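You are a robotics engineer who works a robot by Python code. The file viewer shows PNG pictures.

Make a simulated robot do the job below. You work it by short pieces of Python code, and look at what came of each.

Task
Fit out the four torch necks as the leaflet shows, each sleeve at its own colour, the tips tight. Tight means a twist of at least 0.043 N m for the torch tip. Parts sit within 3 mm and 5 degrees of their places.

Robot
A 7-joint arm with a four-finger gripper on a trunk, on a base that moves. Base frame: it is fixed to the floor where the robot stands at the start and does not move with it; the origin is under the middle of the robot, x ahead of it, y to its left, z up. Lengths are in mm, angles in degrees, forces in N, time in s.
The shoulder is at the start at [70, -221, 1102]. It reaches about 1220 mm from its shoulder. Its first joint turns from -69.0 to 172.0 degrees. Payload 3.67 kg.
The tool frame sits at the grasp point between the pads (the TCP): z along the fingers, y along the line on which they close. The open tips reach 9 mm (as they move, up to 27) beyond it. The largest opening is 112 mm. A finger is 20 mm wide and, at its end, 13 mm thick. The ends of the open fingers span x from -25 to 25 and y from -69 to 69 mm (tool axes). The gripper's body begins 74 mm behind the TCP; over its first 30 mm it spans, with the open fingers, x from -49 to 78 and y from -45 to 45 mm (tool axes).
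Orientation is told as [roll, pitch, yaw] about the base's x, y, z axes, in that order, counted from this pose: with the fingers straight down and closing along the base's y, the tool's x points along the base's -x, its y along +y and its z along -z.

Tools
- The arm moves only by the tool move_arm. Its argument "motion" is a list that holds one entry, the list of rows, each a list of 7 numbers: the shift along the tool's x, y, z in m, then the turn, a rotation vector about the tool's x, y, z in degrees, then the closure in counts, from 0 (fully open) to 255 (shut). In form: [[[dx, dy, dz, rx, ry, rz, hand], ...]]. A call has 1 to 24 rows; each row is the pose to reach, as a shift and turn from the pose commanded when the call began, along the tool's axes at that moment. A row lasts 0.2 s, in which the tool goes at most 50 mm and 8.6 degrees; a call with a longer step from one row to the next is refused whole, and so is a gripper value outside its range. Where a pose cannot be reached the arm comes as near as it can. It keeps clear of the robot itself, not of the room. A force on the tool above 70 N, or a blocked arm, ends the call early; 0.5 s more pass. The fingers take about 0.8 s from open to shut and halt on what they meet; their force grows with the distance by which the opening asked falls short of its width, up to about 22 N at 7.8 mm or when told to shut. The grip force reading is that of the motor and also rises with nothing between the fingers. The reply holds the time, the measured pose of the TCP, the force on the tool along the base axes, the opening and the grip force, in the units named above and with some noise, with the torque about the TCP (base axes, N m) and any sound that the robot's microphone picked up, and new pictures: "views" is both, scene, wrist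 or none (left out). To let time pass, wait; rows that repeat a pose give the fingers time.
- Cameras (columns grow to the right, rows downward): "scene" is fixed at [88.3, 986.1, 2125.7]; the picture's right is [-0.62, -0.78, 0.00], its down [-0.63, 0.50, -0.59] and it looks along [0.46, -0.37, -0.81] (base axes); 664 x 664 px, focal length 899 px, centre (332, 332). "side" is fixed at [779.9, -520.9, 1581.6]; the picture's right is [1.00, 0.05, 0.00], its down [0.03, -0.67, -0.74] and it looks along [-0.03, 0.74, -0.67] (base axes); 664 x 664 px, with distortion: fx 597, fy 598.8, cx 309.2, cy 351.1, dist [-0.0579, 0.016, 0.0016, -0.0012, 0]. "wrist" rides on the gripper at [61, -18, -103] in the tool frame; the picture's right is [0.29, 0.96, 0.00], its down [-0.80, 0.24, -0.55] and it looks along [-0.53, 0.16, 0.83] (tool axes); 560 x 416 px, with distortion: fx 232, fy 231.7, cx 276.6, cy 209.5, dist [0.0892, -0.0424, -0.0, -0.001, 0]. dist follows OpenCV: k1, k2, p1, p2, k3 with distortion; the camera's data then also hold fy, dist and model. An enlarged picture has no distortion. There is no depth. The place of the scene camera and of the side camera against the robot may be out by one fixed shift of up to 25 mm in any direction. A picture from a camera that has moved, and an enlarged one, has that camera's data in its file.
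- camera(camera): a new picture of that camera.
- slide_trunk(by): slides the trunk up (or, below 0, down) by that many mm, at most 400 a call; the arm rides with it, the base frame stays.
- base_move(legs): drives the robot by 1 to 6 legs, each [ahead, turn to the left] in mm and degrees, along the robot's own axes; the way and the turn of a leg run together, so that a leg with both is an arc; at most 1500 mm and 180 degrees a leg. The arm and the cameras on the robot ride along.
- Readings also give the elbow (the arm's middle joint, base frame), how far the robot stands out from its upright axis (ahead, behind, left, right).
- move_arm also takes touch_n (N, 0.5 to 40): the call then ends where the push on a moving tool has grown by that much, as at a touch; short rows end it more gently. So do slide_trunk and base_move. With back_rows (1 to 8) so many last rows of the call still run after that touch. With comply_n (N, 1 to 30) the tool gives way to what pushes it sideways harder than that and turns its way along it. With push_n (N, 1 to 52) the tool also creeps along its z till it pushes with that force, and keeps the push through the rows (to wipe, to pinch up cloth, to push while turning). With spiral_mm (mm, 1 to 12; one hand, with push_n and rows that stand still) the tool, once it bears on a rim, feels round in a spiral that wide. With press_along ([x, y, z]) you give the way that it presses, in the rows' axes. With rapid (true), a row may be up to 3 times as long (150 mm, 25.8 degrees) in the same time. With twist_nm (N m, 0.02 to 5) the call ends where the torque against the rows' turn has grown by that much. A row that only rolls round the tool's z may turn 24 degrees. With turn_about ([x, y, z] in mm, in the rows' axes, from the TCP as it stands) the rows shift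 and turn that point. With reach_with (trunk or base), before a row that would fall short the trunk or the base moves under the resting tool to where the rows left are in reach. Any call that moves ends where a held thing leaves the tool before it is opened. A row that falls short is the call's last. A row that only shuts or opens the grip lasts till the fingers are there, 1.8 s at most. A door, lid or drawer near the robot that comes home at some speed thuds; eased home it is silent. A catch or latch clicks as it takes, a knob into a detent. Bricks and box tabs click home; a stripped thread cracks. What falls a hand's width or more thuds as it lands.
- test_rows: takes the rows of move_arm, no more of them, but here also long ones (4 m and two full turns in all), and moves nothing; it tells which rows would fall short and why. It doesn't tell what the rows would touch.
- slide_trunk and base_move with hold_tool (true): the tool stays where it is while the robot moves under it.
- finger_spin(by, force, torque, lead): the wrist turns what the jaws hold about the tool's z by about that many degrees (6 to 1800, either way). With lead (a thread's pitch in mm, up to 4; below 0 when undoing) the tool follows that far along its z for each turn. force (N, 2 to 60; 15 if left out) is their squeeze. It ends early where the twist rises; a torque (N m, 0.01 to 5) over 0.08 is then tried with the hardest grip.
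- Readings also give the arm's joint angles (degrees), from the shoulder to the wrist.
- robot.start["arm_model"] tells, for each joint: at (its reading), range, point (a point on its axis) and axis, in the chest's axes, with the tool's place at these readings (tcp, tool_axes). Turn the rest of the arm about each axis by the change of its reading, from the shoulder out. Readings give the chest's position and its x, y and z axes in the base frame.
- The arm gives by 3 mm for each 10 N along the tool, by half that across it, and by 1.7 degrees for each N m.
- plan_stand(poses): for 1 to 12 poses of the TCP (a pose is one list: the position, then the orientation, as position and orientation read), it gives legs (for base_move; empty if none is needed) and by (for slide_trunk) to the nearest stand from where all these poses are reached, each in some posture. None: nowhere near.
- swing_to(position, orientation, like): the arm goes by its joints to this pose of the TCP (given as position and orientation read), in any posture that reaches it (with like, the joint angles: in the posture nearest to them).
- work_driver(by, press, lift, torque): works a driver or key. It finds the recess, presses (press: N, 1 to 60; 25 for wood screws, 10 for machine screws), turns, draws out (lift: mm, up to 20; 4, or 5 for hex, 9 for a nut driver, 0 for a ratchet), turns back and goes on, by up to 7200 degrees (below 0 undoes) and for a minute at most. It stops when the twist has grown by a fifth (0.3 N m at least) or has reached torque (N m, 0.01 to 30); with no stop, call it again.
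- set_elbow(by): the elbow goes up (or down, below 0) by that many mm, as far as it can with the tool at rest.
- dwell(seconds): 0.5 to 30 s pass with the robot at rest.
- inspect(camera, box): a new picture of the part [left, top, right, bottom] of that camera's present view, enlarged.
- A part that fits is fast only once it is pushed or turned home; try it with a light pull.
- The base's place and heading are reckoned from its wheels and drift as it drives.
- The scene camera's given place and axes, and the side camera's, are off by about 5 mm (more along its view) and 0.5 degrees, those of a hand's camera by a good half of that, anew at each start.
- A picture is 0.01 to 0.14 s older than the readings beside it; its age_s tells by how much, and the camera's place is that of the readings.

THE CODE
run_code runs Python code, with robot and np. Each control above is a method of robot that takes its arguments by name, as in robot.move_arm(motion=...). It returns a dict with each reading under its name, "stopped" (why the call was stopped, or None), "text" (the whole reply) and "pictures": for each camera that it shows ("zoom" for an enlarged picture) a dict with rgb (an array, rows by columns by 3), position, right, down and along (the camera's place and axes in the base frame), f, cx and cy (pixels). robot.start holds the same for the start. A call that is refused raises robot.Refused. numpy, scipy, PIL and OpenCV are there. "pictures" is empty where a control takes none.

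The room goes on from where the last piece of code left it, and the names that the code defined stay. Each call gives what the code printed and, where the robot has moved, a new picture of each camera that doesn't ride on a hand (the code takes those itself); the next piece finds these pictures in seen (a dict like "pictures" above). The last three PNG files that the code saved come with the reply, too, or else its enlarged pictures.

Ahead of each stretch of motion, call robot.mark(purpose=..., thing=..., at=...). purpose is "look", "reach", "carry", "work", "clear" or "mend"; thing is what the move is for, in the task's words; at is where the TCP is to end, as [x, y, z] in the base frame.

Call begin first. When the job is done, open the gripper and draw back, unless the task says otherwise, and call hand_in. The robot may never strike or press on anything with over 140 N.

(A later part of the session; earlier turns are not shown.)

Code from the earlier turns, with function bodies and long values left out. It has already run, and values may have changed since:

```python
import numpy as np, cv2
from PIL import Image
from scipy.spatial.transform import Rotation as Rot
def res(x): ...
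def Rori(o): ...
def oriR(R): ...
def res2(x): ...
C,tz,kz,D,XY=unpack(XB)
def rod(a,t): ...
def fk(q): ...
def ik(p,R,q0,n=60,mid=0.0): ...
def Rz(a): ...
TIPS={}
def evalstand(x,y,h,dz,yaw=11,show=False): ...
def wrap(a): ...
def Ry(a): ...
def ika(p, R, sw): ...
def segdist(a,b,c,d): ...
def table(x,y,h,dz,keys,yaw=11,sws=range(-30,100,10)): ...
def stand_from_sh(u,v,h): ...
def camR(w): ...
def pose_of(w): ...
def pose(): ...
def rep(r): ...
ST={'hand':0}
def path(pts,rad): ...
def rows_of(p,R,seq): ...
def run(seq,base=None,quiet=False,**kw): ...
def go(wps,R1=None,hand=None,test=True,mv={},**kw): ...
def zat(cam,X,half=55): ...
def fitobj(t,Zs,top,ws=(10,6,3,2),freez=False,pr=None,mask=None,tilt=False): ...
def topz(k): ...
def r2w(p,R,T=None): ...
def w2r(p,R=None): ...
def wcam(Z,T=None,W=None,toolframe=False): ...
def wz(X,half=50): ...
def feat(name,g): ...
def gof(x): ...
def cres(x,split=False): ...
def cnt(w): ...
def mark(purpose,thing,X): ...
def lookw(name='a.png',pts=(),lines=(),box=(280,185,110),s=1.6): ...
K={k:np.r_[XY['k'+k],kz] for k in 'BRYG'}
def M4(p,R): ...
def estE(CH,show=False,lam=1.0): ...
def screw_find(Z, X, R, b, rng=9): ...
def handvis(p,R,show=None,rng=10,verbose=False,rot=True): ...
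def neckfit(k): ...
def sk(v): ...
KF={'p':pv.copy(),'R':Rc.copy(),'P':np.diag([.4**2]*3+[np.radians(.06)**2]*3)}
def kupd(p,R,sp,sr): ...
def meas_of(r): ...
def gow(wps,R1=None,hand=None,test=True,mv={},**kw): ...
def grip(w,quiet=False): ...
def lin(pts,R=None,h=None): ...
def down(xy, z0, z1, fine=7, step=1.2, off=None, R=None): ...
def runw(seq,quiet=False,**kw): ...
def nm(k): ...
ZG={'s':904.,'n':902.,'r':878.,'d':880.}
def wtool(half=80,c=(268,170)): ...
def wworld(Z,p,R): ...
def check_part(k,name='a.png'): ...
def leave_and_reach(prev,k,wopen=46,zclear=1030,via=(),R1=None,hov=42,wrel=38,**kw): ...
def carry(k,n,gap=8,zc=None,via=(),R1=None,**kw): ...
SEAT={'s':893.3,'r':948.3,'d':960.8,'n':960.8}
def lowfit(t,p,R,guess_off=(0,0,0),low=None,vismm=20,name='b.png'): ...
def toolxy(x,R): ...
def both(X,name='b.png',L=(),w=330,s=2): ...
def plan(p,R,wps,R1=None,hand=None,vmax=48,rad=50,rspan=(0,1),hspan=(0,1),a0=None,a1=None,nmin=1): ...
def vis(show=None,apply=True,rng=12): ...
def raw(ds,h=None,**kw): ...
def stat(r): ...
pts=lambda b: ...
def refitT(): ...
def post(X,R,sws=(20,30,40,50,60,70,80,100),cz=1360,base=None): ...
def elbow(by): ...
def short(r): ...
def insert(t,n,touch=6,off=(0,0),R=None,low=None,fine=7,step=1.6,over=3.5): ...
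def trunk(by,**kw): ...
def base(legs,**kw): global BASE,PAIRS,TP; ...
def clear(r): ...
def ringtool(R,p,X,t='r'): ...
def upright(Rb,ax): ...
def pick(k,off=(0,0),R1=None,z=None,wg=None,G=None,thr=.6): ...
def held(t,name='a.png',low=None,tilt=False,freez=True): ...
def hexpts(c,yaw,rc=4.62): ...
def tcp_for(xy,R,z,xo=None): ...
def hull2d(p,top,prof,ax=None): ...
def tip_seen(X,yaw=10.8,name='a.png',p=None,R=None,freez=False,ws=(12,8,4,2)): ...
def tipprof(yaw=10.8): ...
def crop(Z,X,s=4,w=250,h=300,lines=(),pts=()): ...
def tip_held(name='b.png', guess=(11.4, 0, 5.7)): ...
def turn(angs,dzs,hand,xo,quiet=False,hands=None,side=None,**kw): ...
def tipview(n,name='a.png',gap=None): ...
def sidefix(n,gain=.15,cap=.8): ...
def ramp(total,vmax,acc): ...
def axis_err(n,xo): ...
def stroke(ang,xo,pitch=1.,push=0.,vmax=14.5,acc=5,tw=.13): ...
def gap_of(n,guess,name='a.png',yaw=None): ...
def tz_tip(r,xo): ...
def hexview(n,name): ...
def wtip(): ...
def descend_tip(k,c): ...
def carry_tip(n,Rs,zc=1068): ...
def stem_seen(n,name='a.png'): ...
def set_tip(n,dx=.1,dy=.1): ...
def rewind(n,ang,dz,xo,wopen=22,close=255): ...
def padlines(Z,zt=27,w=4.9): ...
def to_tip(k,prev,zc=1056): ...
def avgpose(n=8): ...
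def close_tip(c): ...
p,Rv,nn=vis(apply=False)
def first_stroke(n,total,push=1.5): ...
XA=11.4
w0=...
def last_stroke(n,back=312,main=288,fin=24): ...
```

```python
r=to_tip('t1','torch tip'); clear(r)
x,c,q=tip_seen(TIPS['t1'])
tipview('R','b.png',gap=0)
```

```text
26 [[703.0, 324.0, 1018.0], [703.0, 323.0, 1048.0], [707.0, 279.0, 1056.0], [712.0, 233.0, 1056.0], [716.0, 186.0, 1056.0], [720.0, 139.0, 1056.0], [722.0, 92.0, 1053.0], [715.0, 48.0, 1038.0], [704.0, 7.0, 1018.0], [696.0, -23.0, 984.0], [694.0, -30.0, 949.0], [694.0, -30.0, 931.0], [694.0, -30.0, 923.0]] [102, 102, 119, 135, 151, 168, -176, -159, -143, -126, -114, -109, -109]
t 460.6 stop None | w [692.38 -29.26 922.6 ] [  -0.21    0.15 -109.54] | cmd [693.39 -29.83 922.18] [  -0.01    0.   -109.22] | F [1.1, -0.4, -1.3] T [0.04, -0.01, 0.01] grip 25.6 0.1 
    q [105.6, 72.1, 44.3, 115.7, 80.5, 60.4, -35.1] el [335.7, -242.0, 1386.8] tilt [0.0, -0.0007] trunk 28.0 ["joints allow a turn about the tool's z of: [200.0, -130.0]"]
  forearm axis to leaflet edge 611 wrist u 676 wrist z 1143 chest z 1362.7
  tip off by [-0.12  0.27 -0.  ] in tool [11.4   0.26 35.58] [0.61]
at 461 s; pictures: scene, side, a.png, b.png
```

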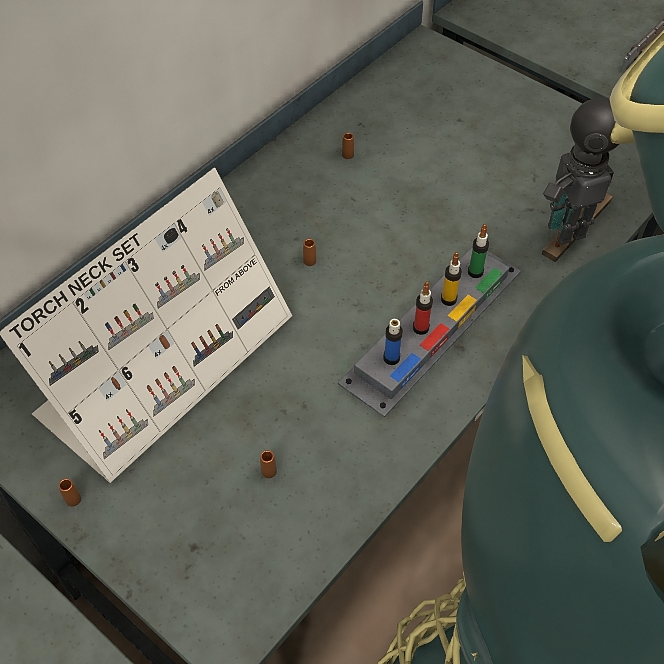

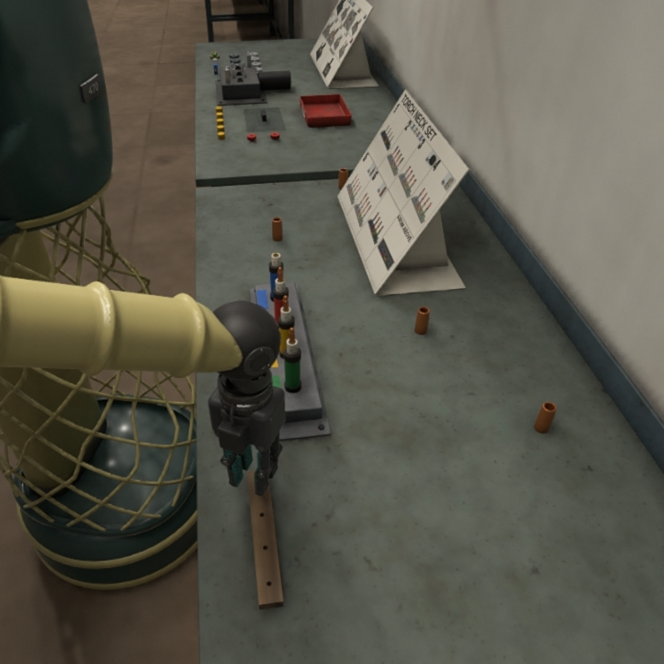

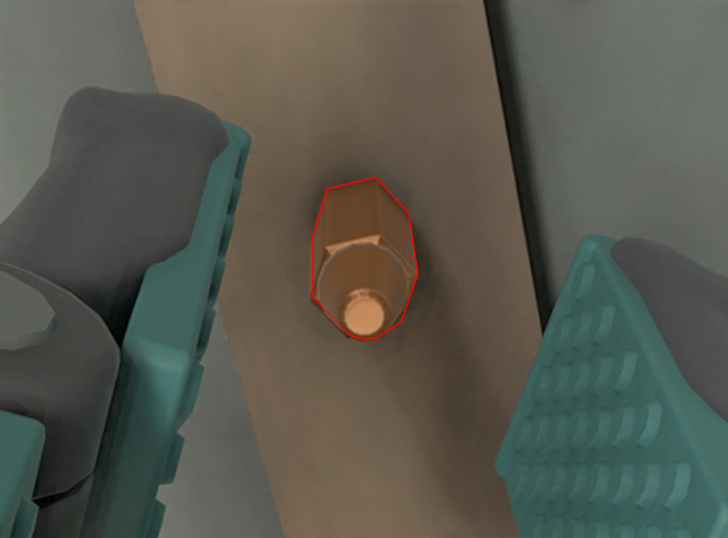

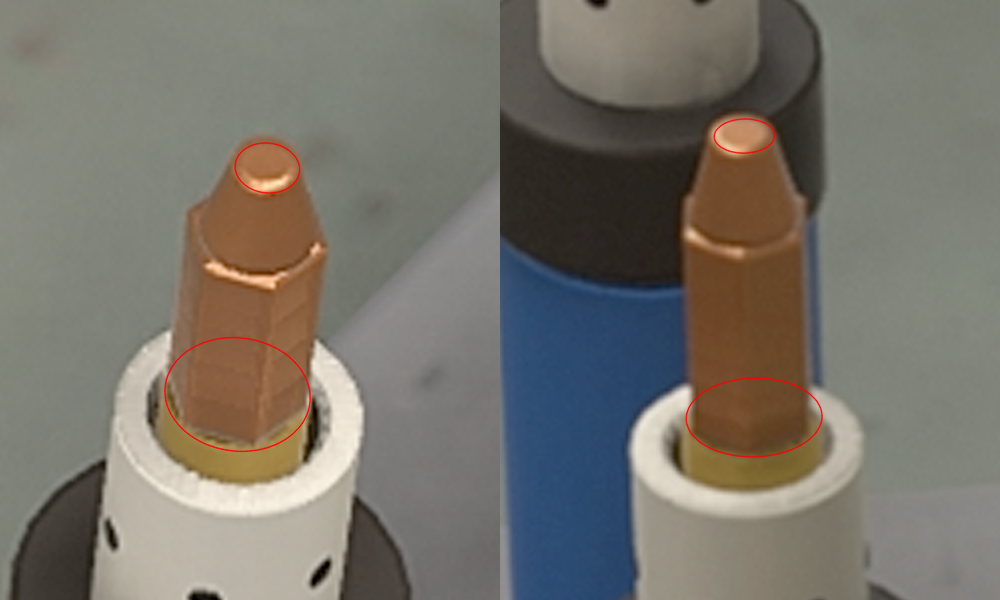

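```python
x,c,q=descend_tip('t1',c)
assert q<1 and abs(c[0]-11.4)<1.5 and abs(c[1])<1.5
r=close_tip(c); ch=tip_held('m.png')
assert 8.5<r['grip_width']<11.5 and abs(ch[0]-11.5)<1.2
RS=Rori([0,0,42]); r=carry_tip('B',RS); p,Rv,nn=vis(); ch=tip_held(); Q,c0=stem_seen('B')
```

```text
t 462.1 stop None | w [693.98 -30.53 893.13] [   0.07   -0.06 -109.5 ] | cmd [693.67 -29.95 892.67] [   0.01   -0.   -109.21] | F [-0.1, 0.2, 0.0] T [0.04, -0.04, -0.01] grip 23.1 0.0 
    q [103.1, 70.4, 43.3, 114.1, 78.9, 57.0, -34.0] el [351.2, -237.3, 1382.7] tilt [0.0001, -0.0008] trunk 28.0 ["joints allow a turn about the tool's z of: [200.0, -140.0]"]
  tip off by [-1.01  1.01  0.  ] in tool [11.95 -0.95  6.07] [0.46]
t 462.7 stop None | w [691.95 -29.11 892.8 ] [   0.07    0.05 -109.49] | cmd [692.72 -29.17 892.57] [   0.01   -0.   -109.22] | F [0.3, -0.9, -0.3] T [0.01, -0.04, -0.04] grip 9.6 21.9 
    q [103.0, 70.4, 43.3, 114.3, 78.7, 57.0, -33.8] el [351.2, -237.3, 1382.7] tilt [0.0001, -0.0008] trunk 28.0 ["joints allow a turn about the tool's z of: [200.0, -140.0]"]
  held tip in tool [11.48 -0.19  5.7 ] [0.3]
min z over fitted necks 1066.7378509265168 31
t 471.0 stop None | w [ 699.62  399.33 1024.15] [ 0.07  0.17 41.76] | cmd [ 699.21  399.58 1024.04] [ 0.    0.01 41.99] | F [-0.1, -0.6, -0.6] T [0.02, -0.03, 0.02] grip 9.6 21.9 
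    q [104.2, 29.6, 59.2, 128.2, 85.4, 64.0, -134.3] el [645.7, -29.7, 1459.0] tilt [0.0001, -0.0004] trunk 28.0 ["joints allow a turn about the tool's z of: [310.0, -30.0]"]
  vis [ 698.97  400.08 1023.58] [ 0.27  0.08 41.41] (4, 4) minus cmd [-0.24  0.5  -0.46] minus w [-0.65  0.75 -0.57] tilt [0.0001, -0.0004]
  held tip in tool [11.06  0.01  5.7 ] [0.42]
stem in tool by belief [11.7  -0.16 41.11]
at 471 s; pictures: scene, side, b.png, m.png, a.png
```

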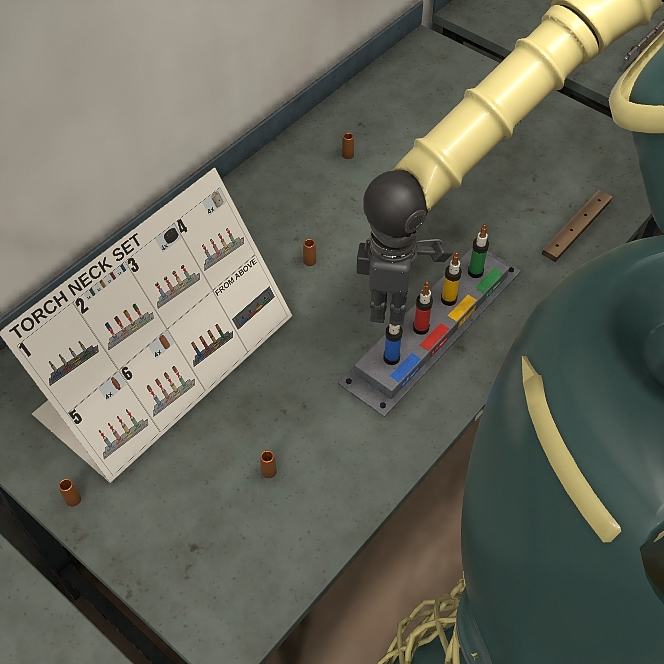

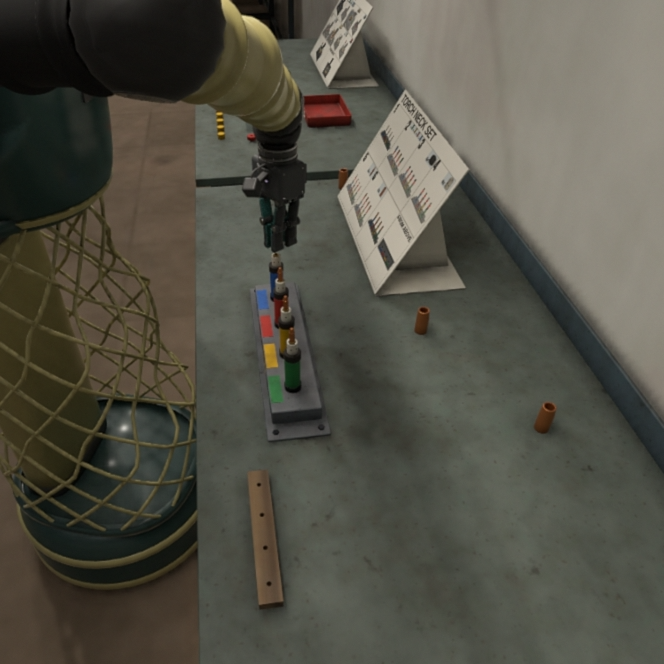

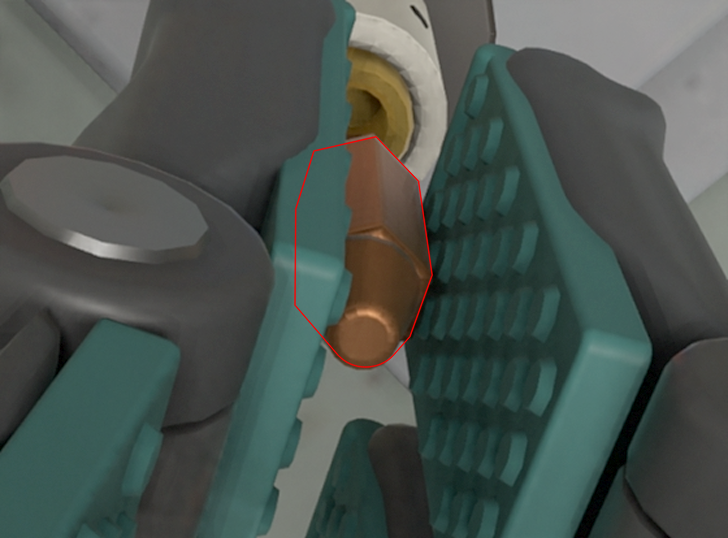

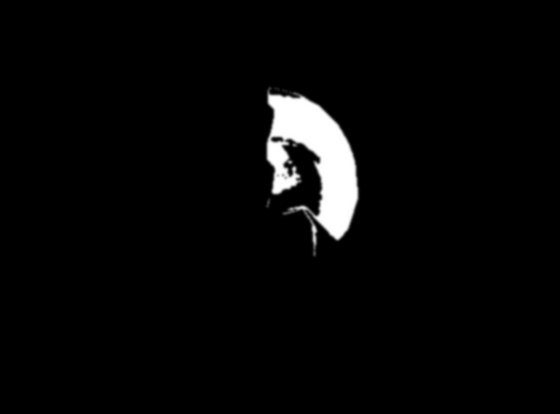

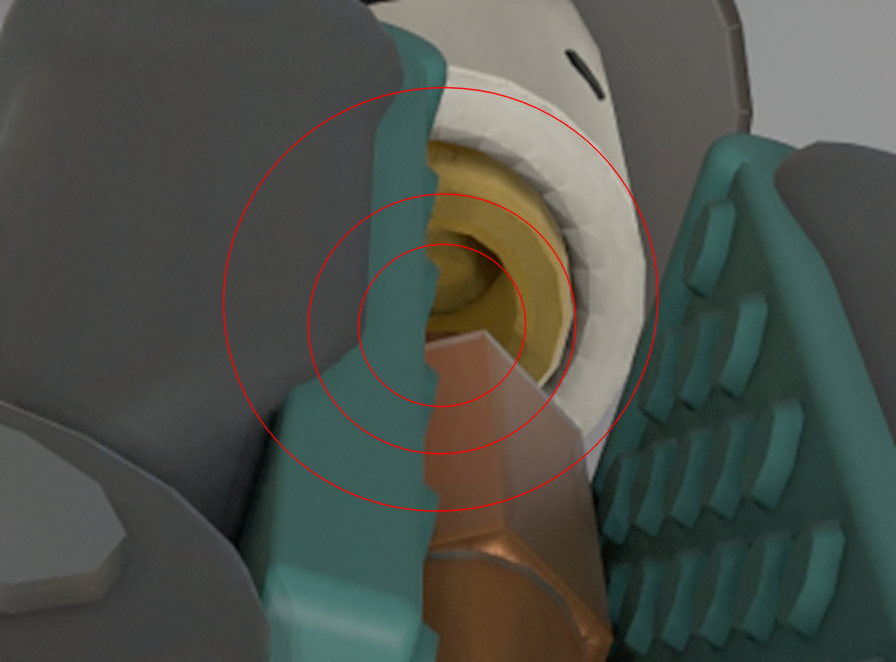

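```python
XA=11.15
G=set_tip('B',dx=.55,dy=0.05); p,Rv,nn=vis(apply=False); ch=tip_held(); print(ST['r']['stopped'])
```

```text
t 473.5 stop stopped in row 10: the force on the tool changed by as much  | w [ 698.26  399.28 1017.25] [ 0.11  0.1  41.89] | cmd [ 698.56  399.35 1017.25] [ 0.    0.   41.98] | F [-0.7, 3.1, -1.9] T [0.04, -0.01, -0.02] grip 9.6 22.0 
    q [103.7, 29.6, 58.7, 128.0, 84.6, 63.5, -134.1] el [646.2, -28.6, 1456.6] tilt [0.0002, -0.0002] trunk 28.0 ["joints allow a turn about the tool's z of: [310.0, -30.0]"]
  vis [ 698.39  398.92 1016.46] [ 0.28  0.02 41.41] (4, 4) minus cmd [-0.17 -0.42 -0.79] minus w [ 0.13 -0.36 -0.79] tilt [0.0002, -0.0002]
  held tip in tool [11.03 -0.05  5.7 ] [0.44]
stopped in row 10: the force on the tool changed by as much as was asked; the commanded pose now lies on the row's line, as far along as the tool got
at 473 s; pictures: scene, side, b.png
```

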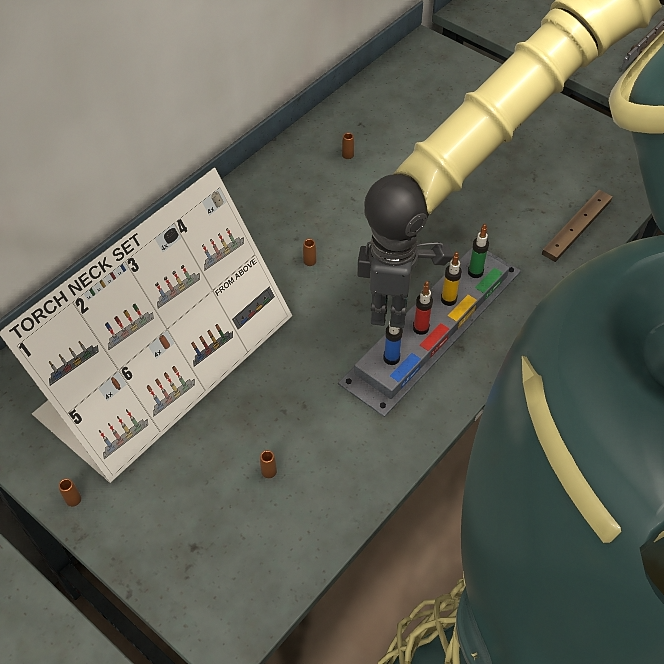

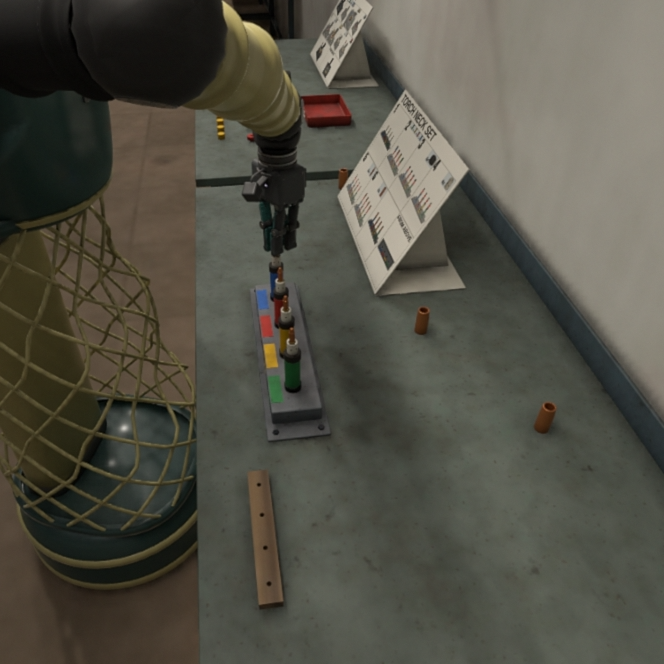

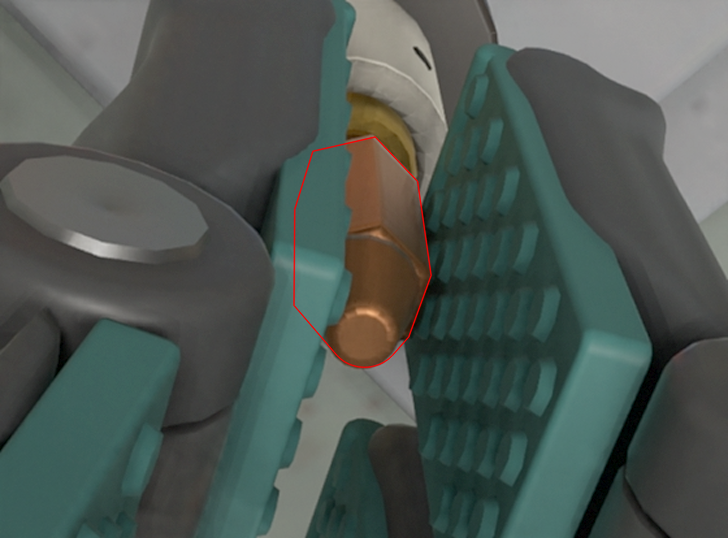

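```python
KF['p'][2]=1017.0; KF['p'][:2]=p[:2]-np.array([-.7,3.1])*.1
def first_stroke(n,total,push=1.5):
    mark('work','torch tip',np.r_[KF['p'][:2],1012.2])
    a1=np.cumsum([1,4]+[8.2]*22); d1=np.minimum(np.arange(1,25)/3,1)*push+a1/360*.6
    r=turn(a1,d1,255,XA,twist_nm=.13,side=sidefix(24,gain=.1))
    if r['stopped']: return r
    a2=ramp(total-a1[-1],8.2,4.1)
    return turn(a2,a2/360,255,XA,side=sidefix(len(a2)),twist_nm=.13)
r=first_stroke('B',291); g=gap_of('B',3.4); ch=tip_held()
```

```text
t 478.7 stop None | w [ 681.84  385.18 1014.89] [   0.27    0.1  -143.33] | cmd [ 681.15  384.82 1015.19] [   0.      0.   -143.42] | F [3.8, 2.4, 3.6] T [0.07, -0.15, 0.02] grip 9.6 22.6 
    q [95.5, 34.6, 65.5, 130.3, 79.0, 71.0, 51.3] el [628.1, -67.1, 1402.0] tilt [0.0002, 0.0] trunk 28.0 ["joints allow a turn about the tool's z of: [120.0, -220.0]"]
t 481.9 stop None | w [ 687.06  401.72 1014.89] [  0.16  -0.02 110.94] | cmd [ 686.68  402.23 1014.9 ] [  0.     0.   110.98] | F [2.9, -0.4, 4.5] T [-0.03, -0.11, 0.0] grip 9.6 21.6 
    q [89.3, 34.4, 72.7, 129.0, 78.3, 76.8, 156.5] el [631.8, -65.0, 1353.9] tilt [0.0, -0.0005] trunk 18.0 ["joints allow a turn about the tool's z of: [20.0, -330.0]"]
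  gap 3.5 score 28.6
  held tip in tool [11.06 -0.05  5.7 ] [0.33]
at 482 s; pictures: scene, side, a.png, b.png
```

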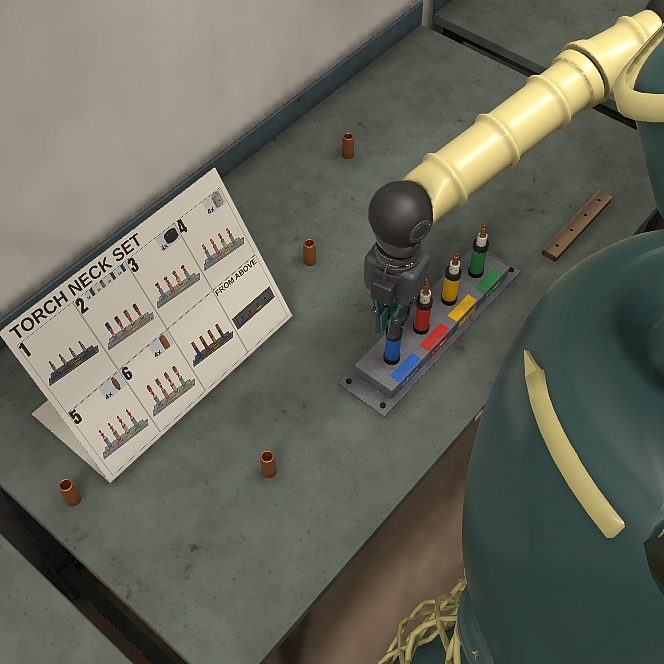

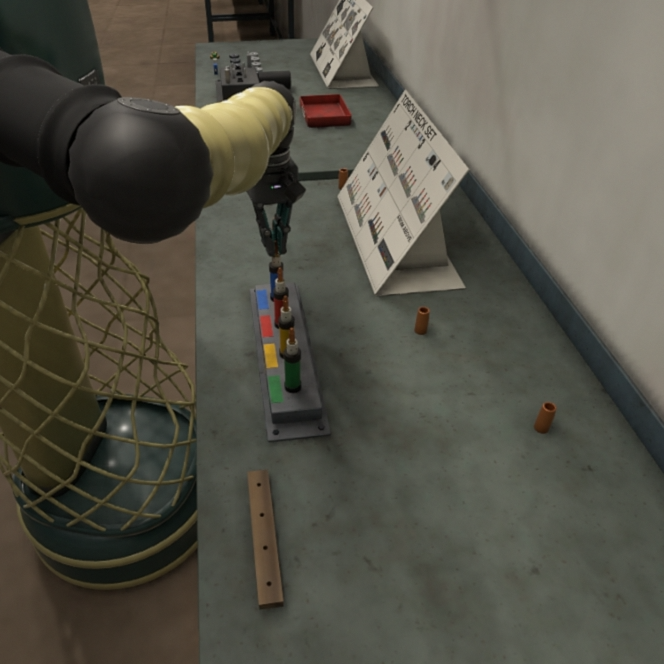

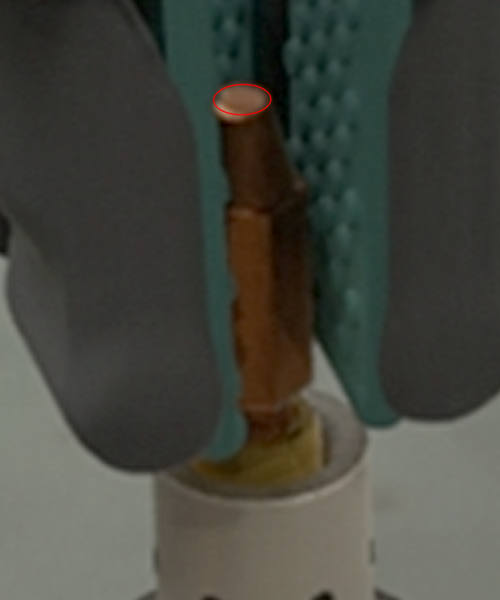

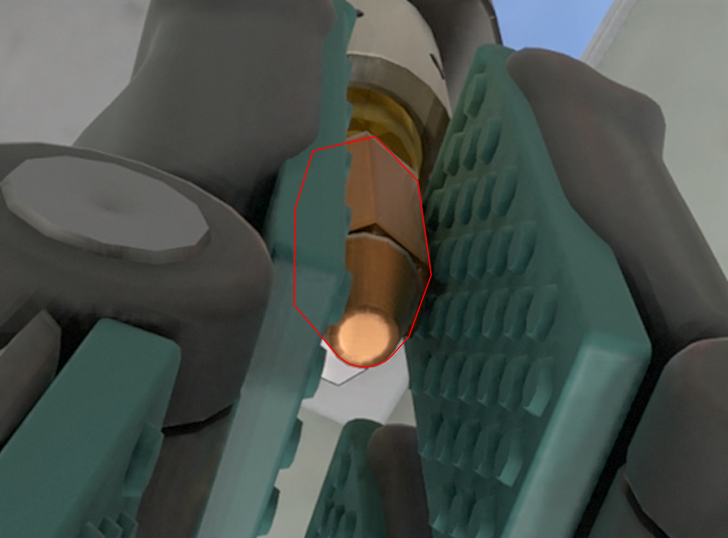

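```python
XA=11.4
KF['p'][:2]=(K['B'][:2]-(KF['R'][:,0]*11.15)[:2])-np.array([2.9,-.4])*.12
for i,gg in enumerate((2.6,1.75,.9)):
    r=rewind('B',306,-.6 if i==0 else 0,XA); w0=wtip()
    r=stroke(306,XA); g=gap_of('B',gg); print(tz_tip(r,XA))
    if r['stopped'] or abs(g-gg)>.5 or r['elbow'][2]<1290: break
Image.fromarray(np.hstack([w0,wtip()])).save('b.png')
```

```text
t 486.6 stop None | w [ 696.71  401.33 1014.99] [ 0.19  0.11 57.09] | cmd [ 696.66  401.54 1015.5 ] [ 0.    0.   56.98] | F [-0.6, -2.1, -0.6] T [-0.07, -0.01, -0.01] grip 9.6 21.7 
    q [104.2, 28.1, 56.6, 127.8, 83.8, 61.5, -148.3] el [653.1, -19.3, 1470.5] tilt [0.0001, -0.0005] trunk 20.0 ["joints allow a turn about the tool's z of: [320.0, -20.0]"]
t 492.0 stop None | w [ 687.34  402.21 1013.91] [  0.14   0.09 110.68] | cmd [ 686.37  402.63 1014.65] [  0.     0.   110.98] | F [0.2, 2.1, 0.7] T [0.05, -0.03, -0.01] grip 9.6 21.6 
    q [89.3, 34.3, 72.7, 129.1, 78.3, 77.0, 156.8] el [633.1, -62.9, 1355.7] tilt [0.0003, -0.0002] trunk 20.0 ["joints allow a turn about the tool's z of: [20.0, -330.0]"]
  gap 2.6 score 29.1
-0.020700926183278713
t 496.1 stop None | w [ 696.44  401.36 1013.82] [ 0.01  0.02 57.03] | cmd [ 696.66  401.54 1014.65] [ 0.    0.   56.98] | F [-0.6, 2.5, -0.8] T [0.01, 0.0, -0.02] grip 9.6 22.1 
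    q [104.2, 28.4, 56.9, 127.9, 83.8, 61.8, -148.2] el [651.7, -21.7, 1467.2] tilt [0.0002, -0.0004] trunk 20.0 ["joints allow a turn about the tool's z of: [320.0, -20.0]"]
t 501.4 stop None | w [ 687.01  403.   1013.64] [  0.24   0.08 110.67] | cmd [ 686.37  402.63 1013.8 ] [  0.     0.   110.98] | F [-0.4, -1.0, -0.2] T [0.02, -0.03, 0.02] grip 9.6 21.8 
    q [90.2, 34.3, 72.6, 129.2, 79.1, 76.7, 156.9] el [630.5, -63.6, 1352.0] tilt [0.0001, 0.0] trunk 20.0 ["joints allow a turn about the tool's z of: [20.0, -330.0]"]
  gap 1.85 score 30.0
0.028339606854380396
t 505.4 stop None | w [ 696.82  400.67 1012.67] [ 0.15 -0.16 56.98] | cmd [ 696.66  401.54 1013.8 ] [ 0.    0.   56.98] | F [-0.6, -0.1, 0.3] T [0.03, 0.03, -0.05] grip 9.6 21.6 
    q [104.3, 29.0, 57.9, 128.2, 84.6, 62.6, -148.7] el [648.3, -27.8, 1455.0] tilt [0.0001, -0.0002] trunk 29.0 ["joints allow a turn about the tool's z of: [320.0, -20.0]"]
t 510.5 stop None | w [ 685.87  402.27 1012.17] [  0.33   0.01 110.94] | cmd [ 686.37  402.63 1012.95] [  0.     0.   110.98] | F [-1.5, -0.3, 0.3] T [0.03, 0.0, 0.01] grip 9.6 22.0 
    q [91.6, 33.8, 70.9, 129.1, 79.6, 75.3, 156.8] el [634.6, -57.7, 1366.0] tilt [0.0002, -0.0005] trunk 29.0 ["joints allow a turn about the tool's z of: [20.0, -330.0]"]
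  gap 0.9 score 26.8
0.02719079226111063
at 511 s; pictures: scene, side, a.png, b.png
```

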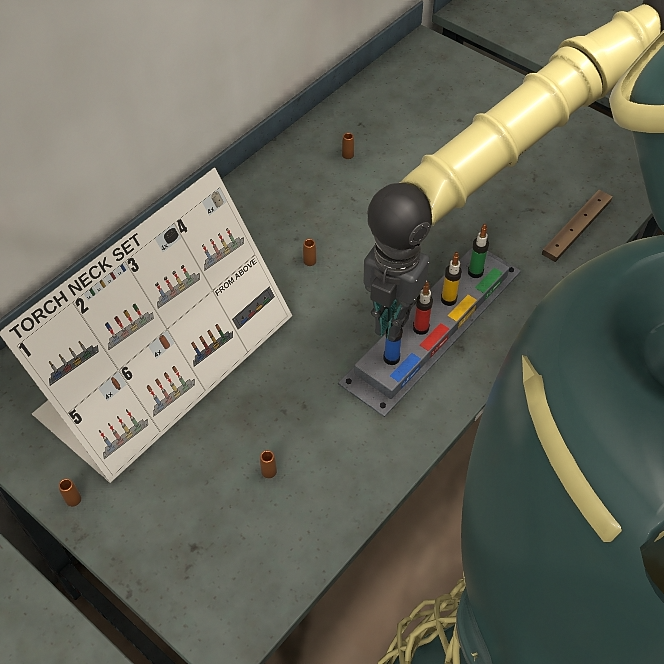

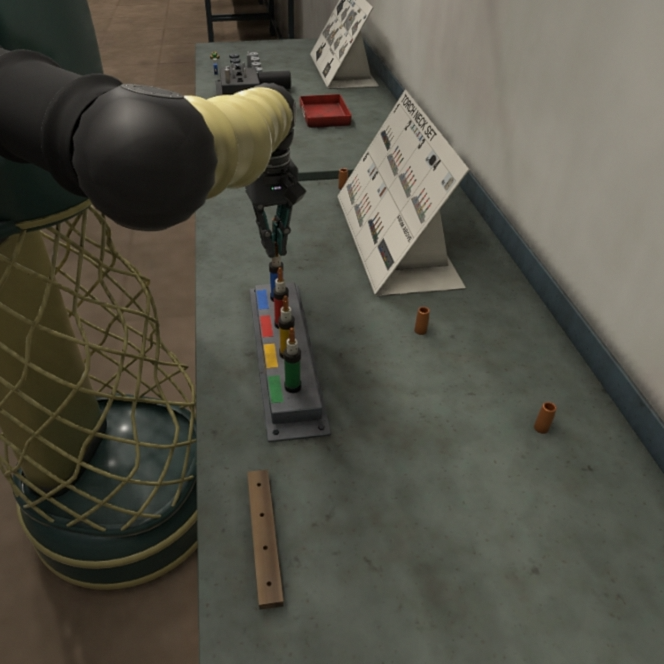

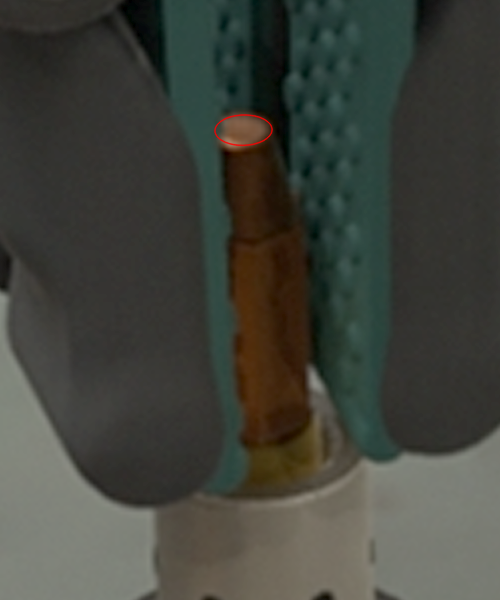

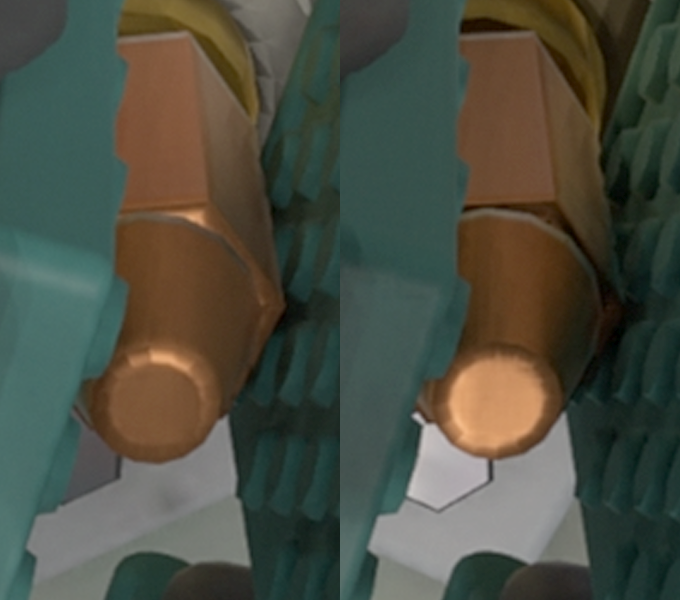

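```python
r=last_stroke('B',back=312,main=290,fin=24)
```

```text
t 514.6 stop None | w [ 695.68  402.06 1012.73] [ 0.12  0.07 62.83] | cmd [ 695.63  402.14 1012.95] [ 0.    0.   62.98] | F [0.6, -0.7, 0.5] T [-0.01, 0.01, -0.07] grip 9.6 21.0 
    q [104.2, 28.7, 57.8, 128.2, 84.4, 62.6, -154.3] el [652.7, -24.1, 1458.7] tilt [-0.0001, -0.0002] trunk 29.0 ["joints allow a turn about the tool's z of: [330.0, -10.0]"]
t 520.1 stop None | w [ 682.94  400.04 1011.92] [  0.23   0.09 132.89] | cmd [ 682.68  400.33 1012.22] [  0.     0.   132.98] | F [1.1, -0.4, 0.4] T [-0.03, -0.01, 0.04] grip 9.6 21.6 
    q [93.8, 34.1, 70.7, 130.3, 81.2, 75.1, 135.2] el [634.2, -61.3, 1366.9] tilt [0.0001, -0.0005] trunk 29.0 ["joints allow a turn about the tool's z of: [40.0, -310.0]"]
  twist 0.033934892194495136
t 521.3 stop None | w [ 687.02  402.47 1011.4 ] [  0.13   0.   109.1 ] | cmd [ 686.74  402.77 1012.22] [  0.     0.   108.98] | F [0.2, 2.1, 0.9] T [0.02, -0.03, 0.07] grip 9.6 21.7 
    q [93.1, 34.0, 71.5, 129.7, 81.3, 75.5, 158.6] el [635.0, -58.2, 1361.5] tilt [0.0001, -0.0003] trunk 45.0 ["joints allow a turn about the tool's z of: [10.0, -330.0]"]
  twist 0.060057198531162564 24.0
  gap 0.2 score 31.5
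at 521 s; pictures: scene, side, a.png, b.png
```

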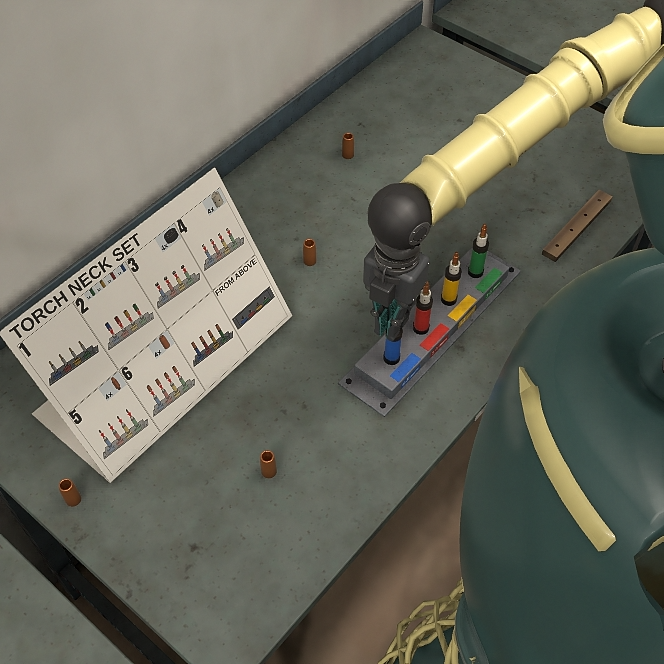

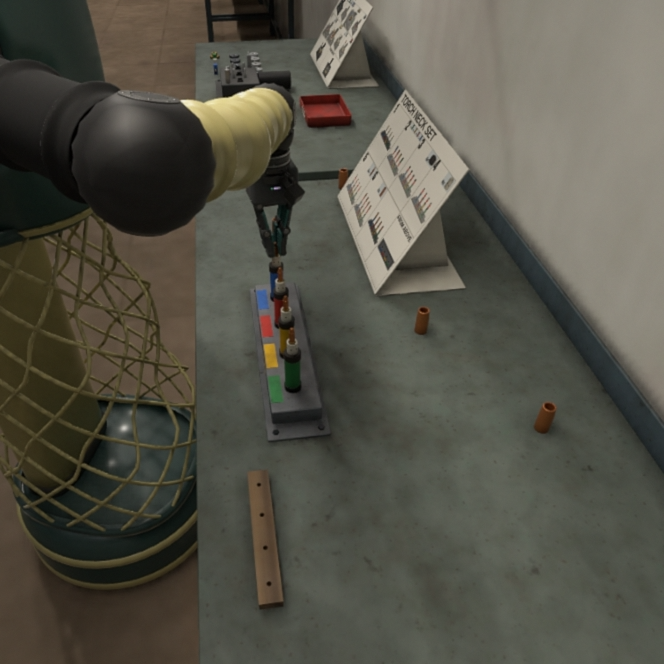

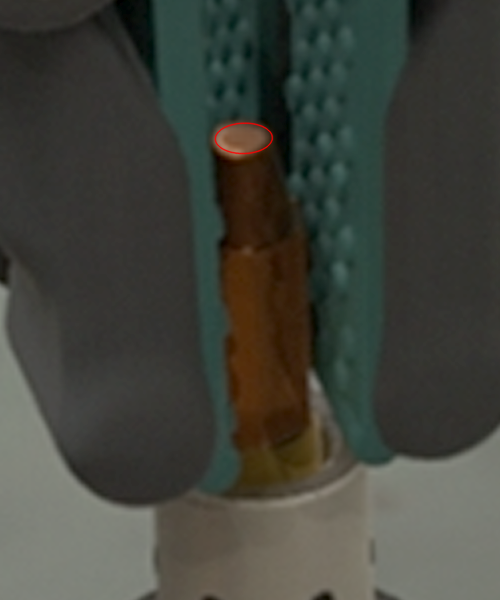

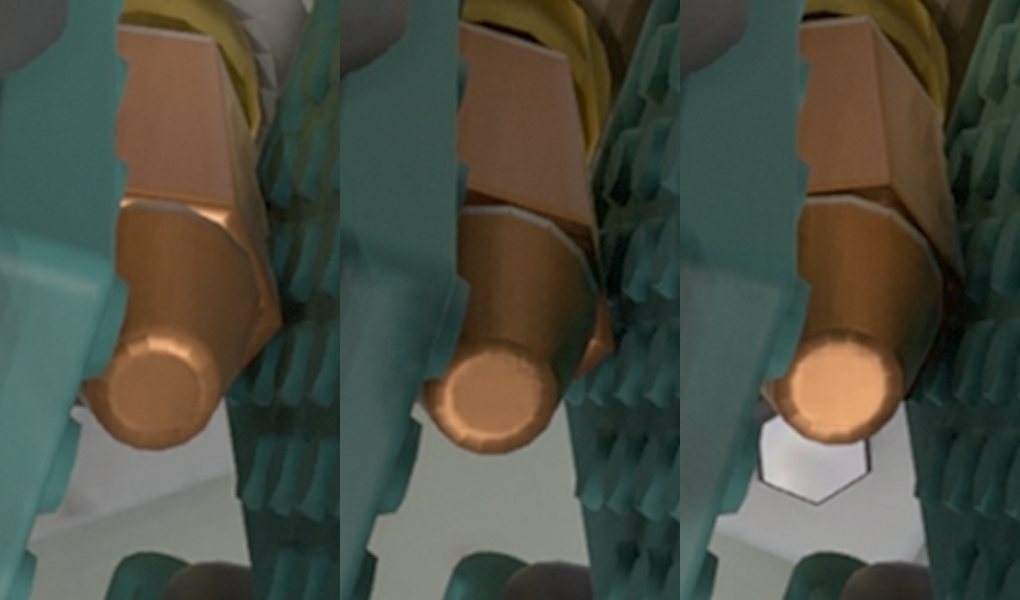

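```python
p=KF['p'].copy(); R0=KF['R'].copy(); R3=Rori([0,0,-12]); Hh=np.r_[XY['n3'],topz('n3')+42]
seq=plan(p,R0,[[*p[:2],1062],[*XY['n3'],1040],Hh],R0,hand=cnt(46),rad=[18,70],vmax=38,hspan=(.1,.5))
P=np.array([s[0] for s in seq]); s=np.cumsum(np.linalg.norm(np.diff(np.r_[[p],P],axis=0),axis=1)); f=s/s[-1]
tot=(-12-oriR(R0)[2])%360; g=np.clip((f-.05)/(.88-.05),0,1); g=.65*g+.35*(3*g*g-2*g**3); ang=g*tot
print(len(seq),tot,np.diff(np.r_[0,ang]).round(),P.round().tolist())
rows=[[*(R0.T@(X-p)/1000).tolist(),0,0,float(-a),int(h)] for (X,_,h),a in zip(seq,ang)]
print(robot.test_rows(motion=[rows])['text']); post(Hh,R3,sws=(50,70,80),cz=1350)
```

```text
23 239.01853377056278 [ 0.  0.  7. 13. 15. 17. 18. 19. 19. 20. 19. 19. 18. 17. 15. 13.  9.  0.  0.  0.  0.  0.  0.] [[687.0, 403.0, 1022.0], [687.0, 403.0, 1042.0], [701.0, 394.0, 1061.0], [733.0, 374.0, 1060.0], [764.0, 354.0, 1058.0], [795.0, 334.0, 1057.0], [827.0, 314.0, 1055.0], [858.0, 294.0, 1054.0], [890.0, 274.0, 1052.0], [921.0, 254.0, 1051.0], [953.0, 234.0, 1049.0], [984.0, 214.0, 1047.0], [1015.0, 194.0, 1046.0], [1047.0, 174.0, 1044.0], [1078.0, 154.0, 1043.0], [1108.0, 135.0, 1034.0], [1129.0, 122.0, 1009.0], [1135.0, 118.0, 985.0], [1136.0, 117.0, 967.0], [1136.0, 117.0, 956.0], [1136.0, 117.0, 948.0], [1136.0, 117.0, 943.0], [1136.0, 117.0, 940.0]]
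every row is in reach
  sw 50 [  94.   19.   47.   50.  123.   63. -155.] margin 41 elbow chest [ 572. -361.   13.] wrist [ 988. -229. -188.] leaflet 381
  sw 70 [  87.   23.   68.   50.  103.   71. -151.] margin 44 elbow chest [ 561. -392.  -39.] wrist [ 988. -229. -188.] leaflet 381
  sw 80 [  83.   24.   79.   50.   94.   75. -151.] margin 40 elbow chest [ 555. -400.  -68.] wrist [ 988. -229. -188.] leaflet 381
at 521 s; pictures: scene, side
```

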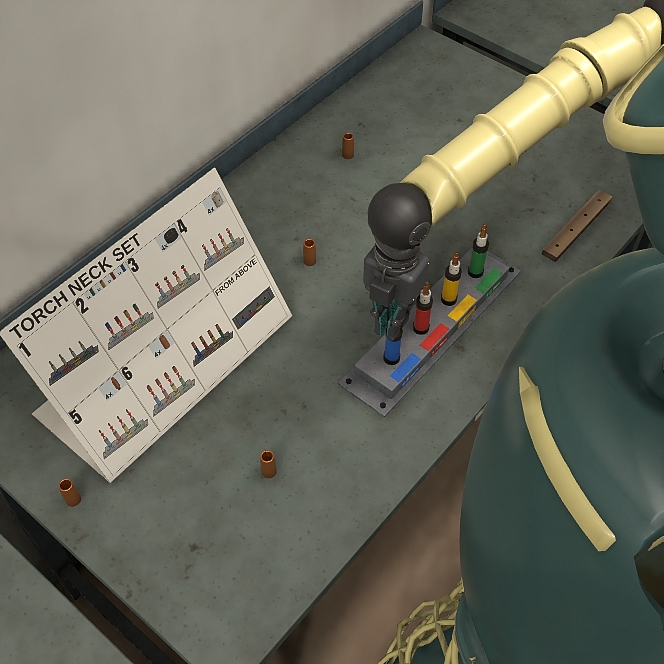

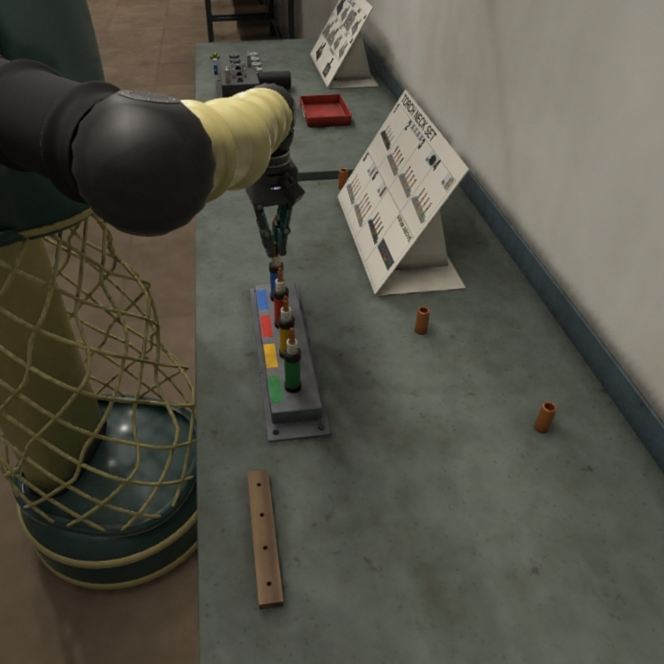

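```python
mark('clear','torch tip',np.r_[KF['p'][:2],1062]); grip(26,quiet=True)
p=KF['p'].copy(); R0=KF['R'].copy(); R3=Rori([0,0,-15]); Hh=np.r_[XY['n3'],970]
seq=plan(p,R0,[[*p[:2],1062],[*XY['n3'],1045],Hh],R0,hand=cnt(46),rad=[18,65],vmax=36,hspan=(.1,.5))
P=np.array([s[0] for s in seq]); s=np.cumsum(np.linalg.norm(np.diff(np.r_[[p],P],axis=0),axis=1)); f=s/s[-1]
tot=(-15-oriR(R0)[2])%360; g=np.clip((f-.05)/(.95-.05),0,1); g=.65*g+.35*(3*g*g-2*g**3); ang=g*tot
assert len(seq)<=24
rows=[[*(R0.T@(X-p)/1000).tolist(),0,0,float(-a),int(h)] for (X,_,h),a in zip(seq,ang)]
mark('reach','nozzle',np.r_[XY['n3'],ZG['n']])
r=robot.move_arm(motion=[rows],views='wrist',rapid=True); ST['r']=r; ST['w']=meas_of(r); ST['hand']=cnt(46)
if not r['stopped']:
    KF['p']=Hh.copy(); KF['R']=R0@Rot.from_rotvec([0,0,-tot],degrees=True).as_matrix(); KF['P'][:3,:3]+=np.eye(3)*.5; kupd(*ST['w'],.7,.17)
short(r); clear(r)
off,q=check_part('n3'); tipview('B','b.png',gap=0)
```

```text
t 527.0 stop None | w [1135.82  118.53  970.28] [ -0.18   0.18 -15.16] | cmd [1135.77  118.02  970.17] [ -0.01   0.01 -15.  ] | F [-0.3, 0.7, -0.4] T [-0.02, 0.0, 0.0] grip 45.1 0.0 
    q [86.5, 24.7, 76.5, 51.4, 96.8, 76.5, -147.2] el [680.0, 10.1, 1301.1] tilt [0.0001, -0.0006] trunk 45.0 ["joints allow a turn about the tool's z of: [320.0, -20.0]"]
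  forearm axis to leaflet edge 385 wrist u 1139 wrist z 1193 chest z 1341.0
  vis [1136.06  117.48  969.82] [  0.02  -0.03 -15.06] (4, 4) minus cmd [ 0.29 -0.54 -0.35] minus w [ 0.24 -1.04 -0.45] tilt [0.0001, -0.0006]
  wrist sees n3 off by [-0.21  0.37] [0.88]
at 527 s; pictures: scene, side, a.png, b.png
```

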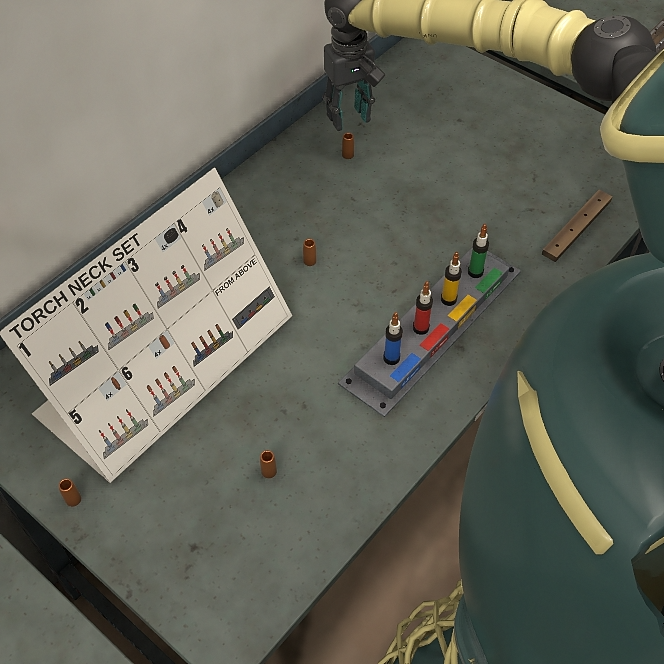

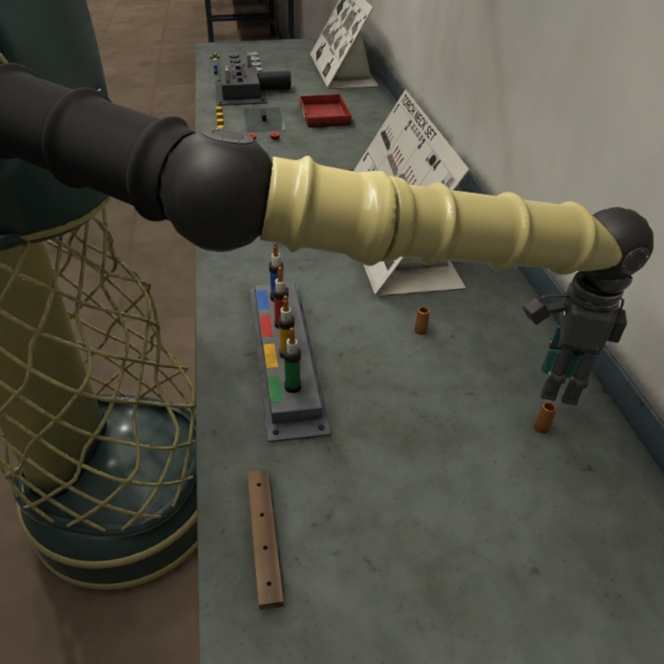

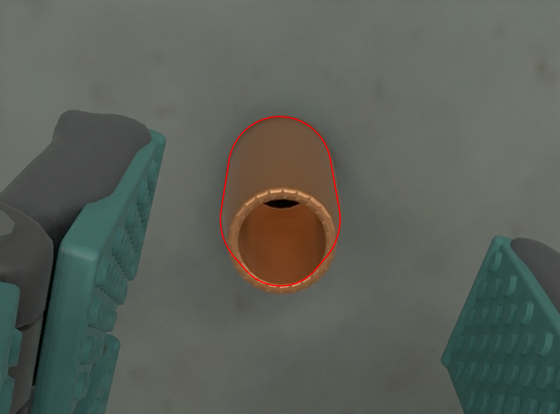

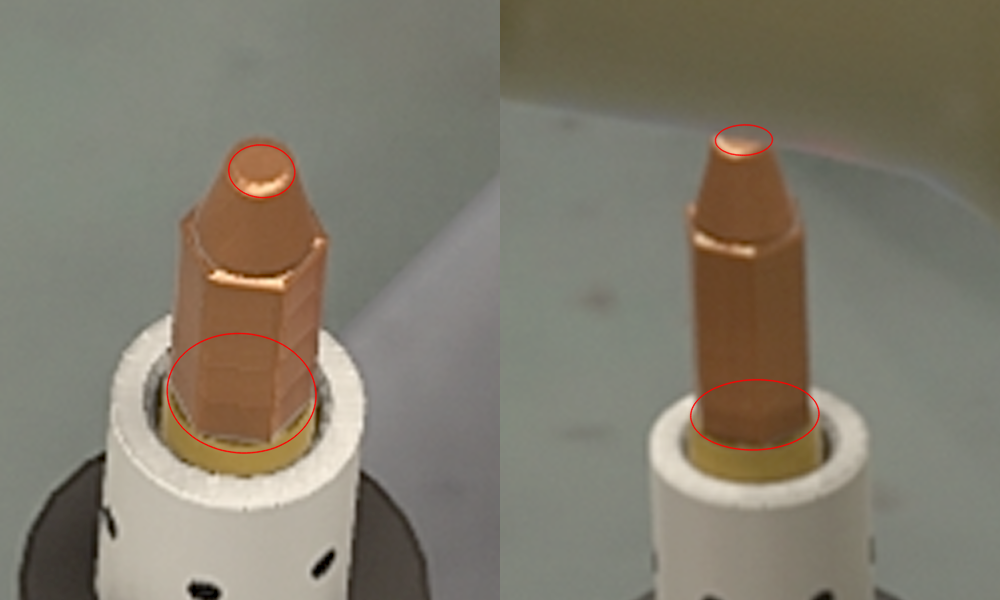

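```python
r=pick('n3',off=off*.7,R1=R3); x=held('n')
print(ST['grasp_z'],SEAT)
```

```text
vis [1135.42  117.11  901.77] [ -0.     0.15 -15.04] (3, 4) minus cmd [ 0.04 -0.28 -0.1 ] minus w [0.49 0.54 0.24] tilt [0.0004, -0.0004]
  part in tool [-0.41  0.28  8.81] [0.8]
t 529.1 stop None | w [1134.84  116.28  901.37] [ -0.19  -0.11 -15.23] | cmd [1135.27  117.14  901.76] [ -0.01   0.01 -15.01] | F [0.5, 0.5, -0.5] T [0.04, 0.01, 0.02] grip 22.0 21.1 
    q [82.3, 22.9, 75.7, 47.4, 96.2, 72.6, -148.9] el [681.5, 24.4, 1264.9] tilt [0.0002, -0.0005] trunk 52.0 ['mean force: [-0.11, 0.22, 0.21]', "joints allow a turn about the tool's z of: [320.0, -20.0]"]
  held: x,y (yaw 0), lower end [-0.48 -0.22] 52.768076053954225 expected 53.264856812023254 tilt% [ 0. -0.] [0.64]
901.7711981840492 {'s': 893.3, 'r': 948.3, 'd': 959.9, 'n': 959.9}
at 529 s; pictures: scene, side, a.png
```

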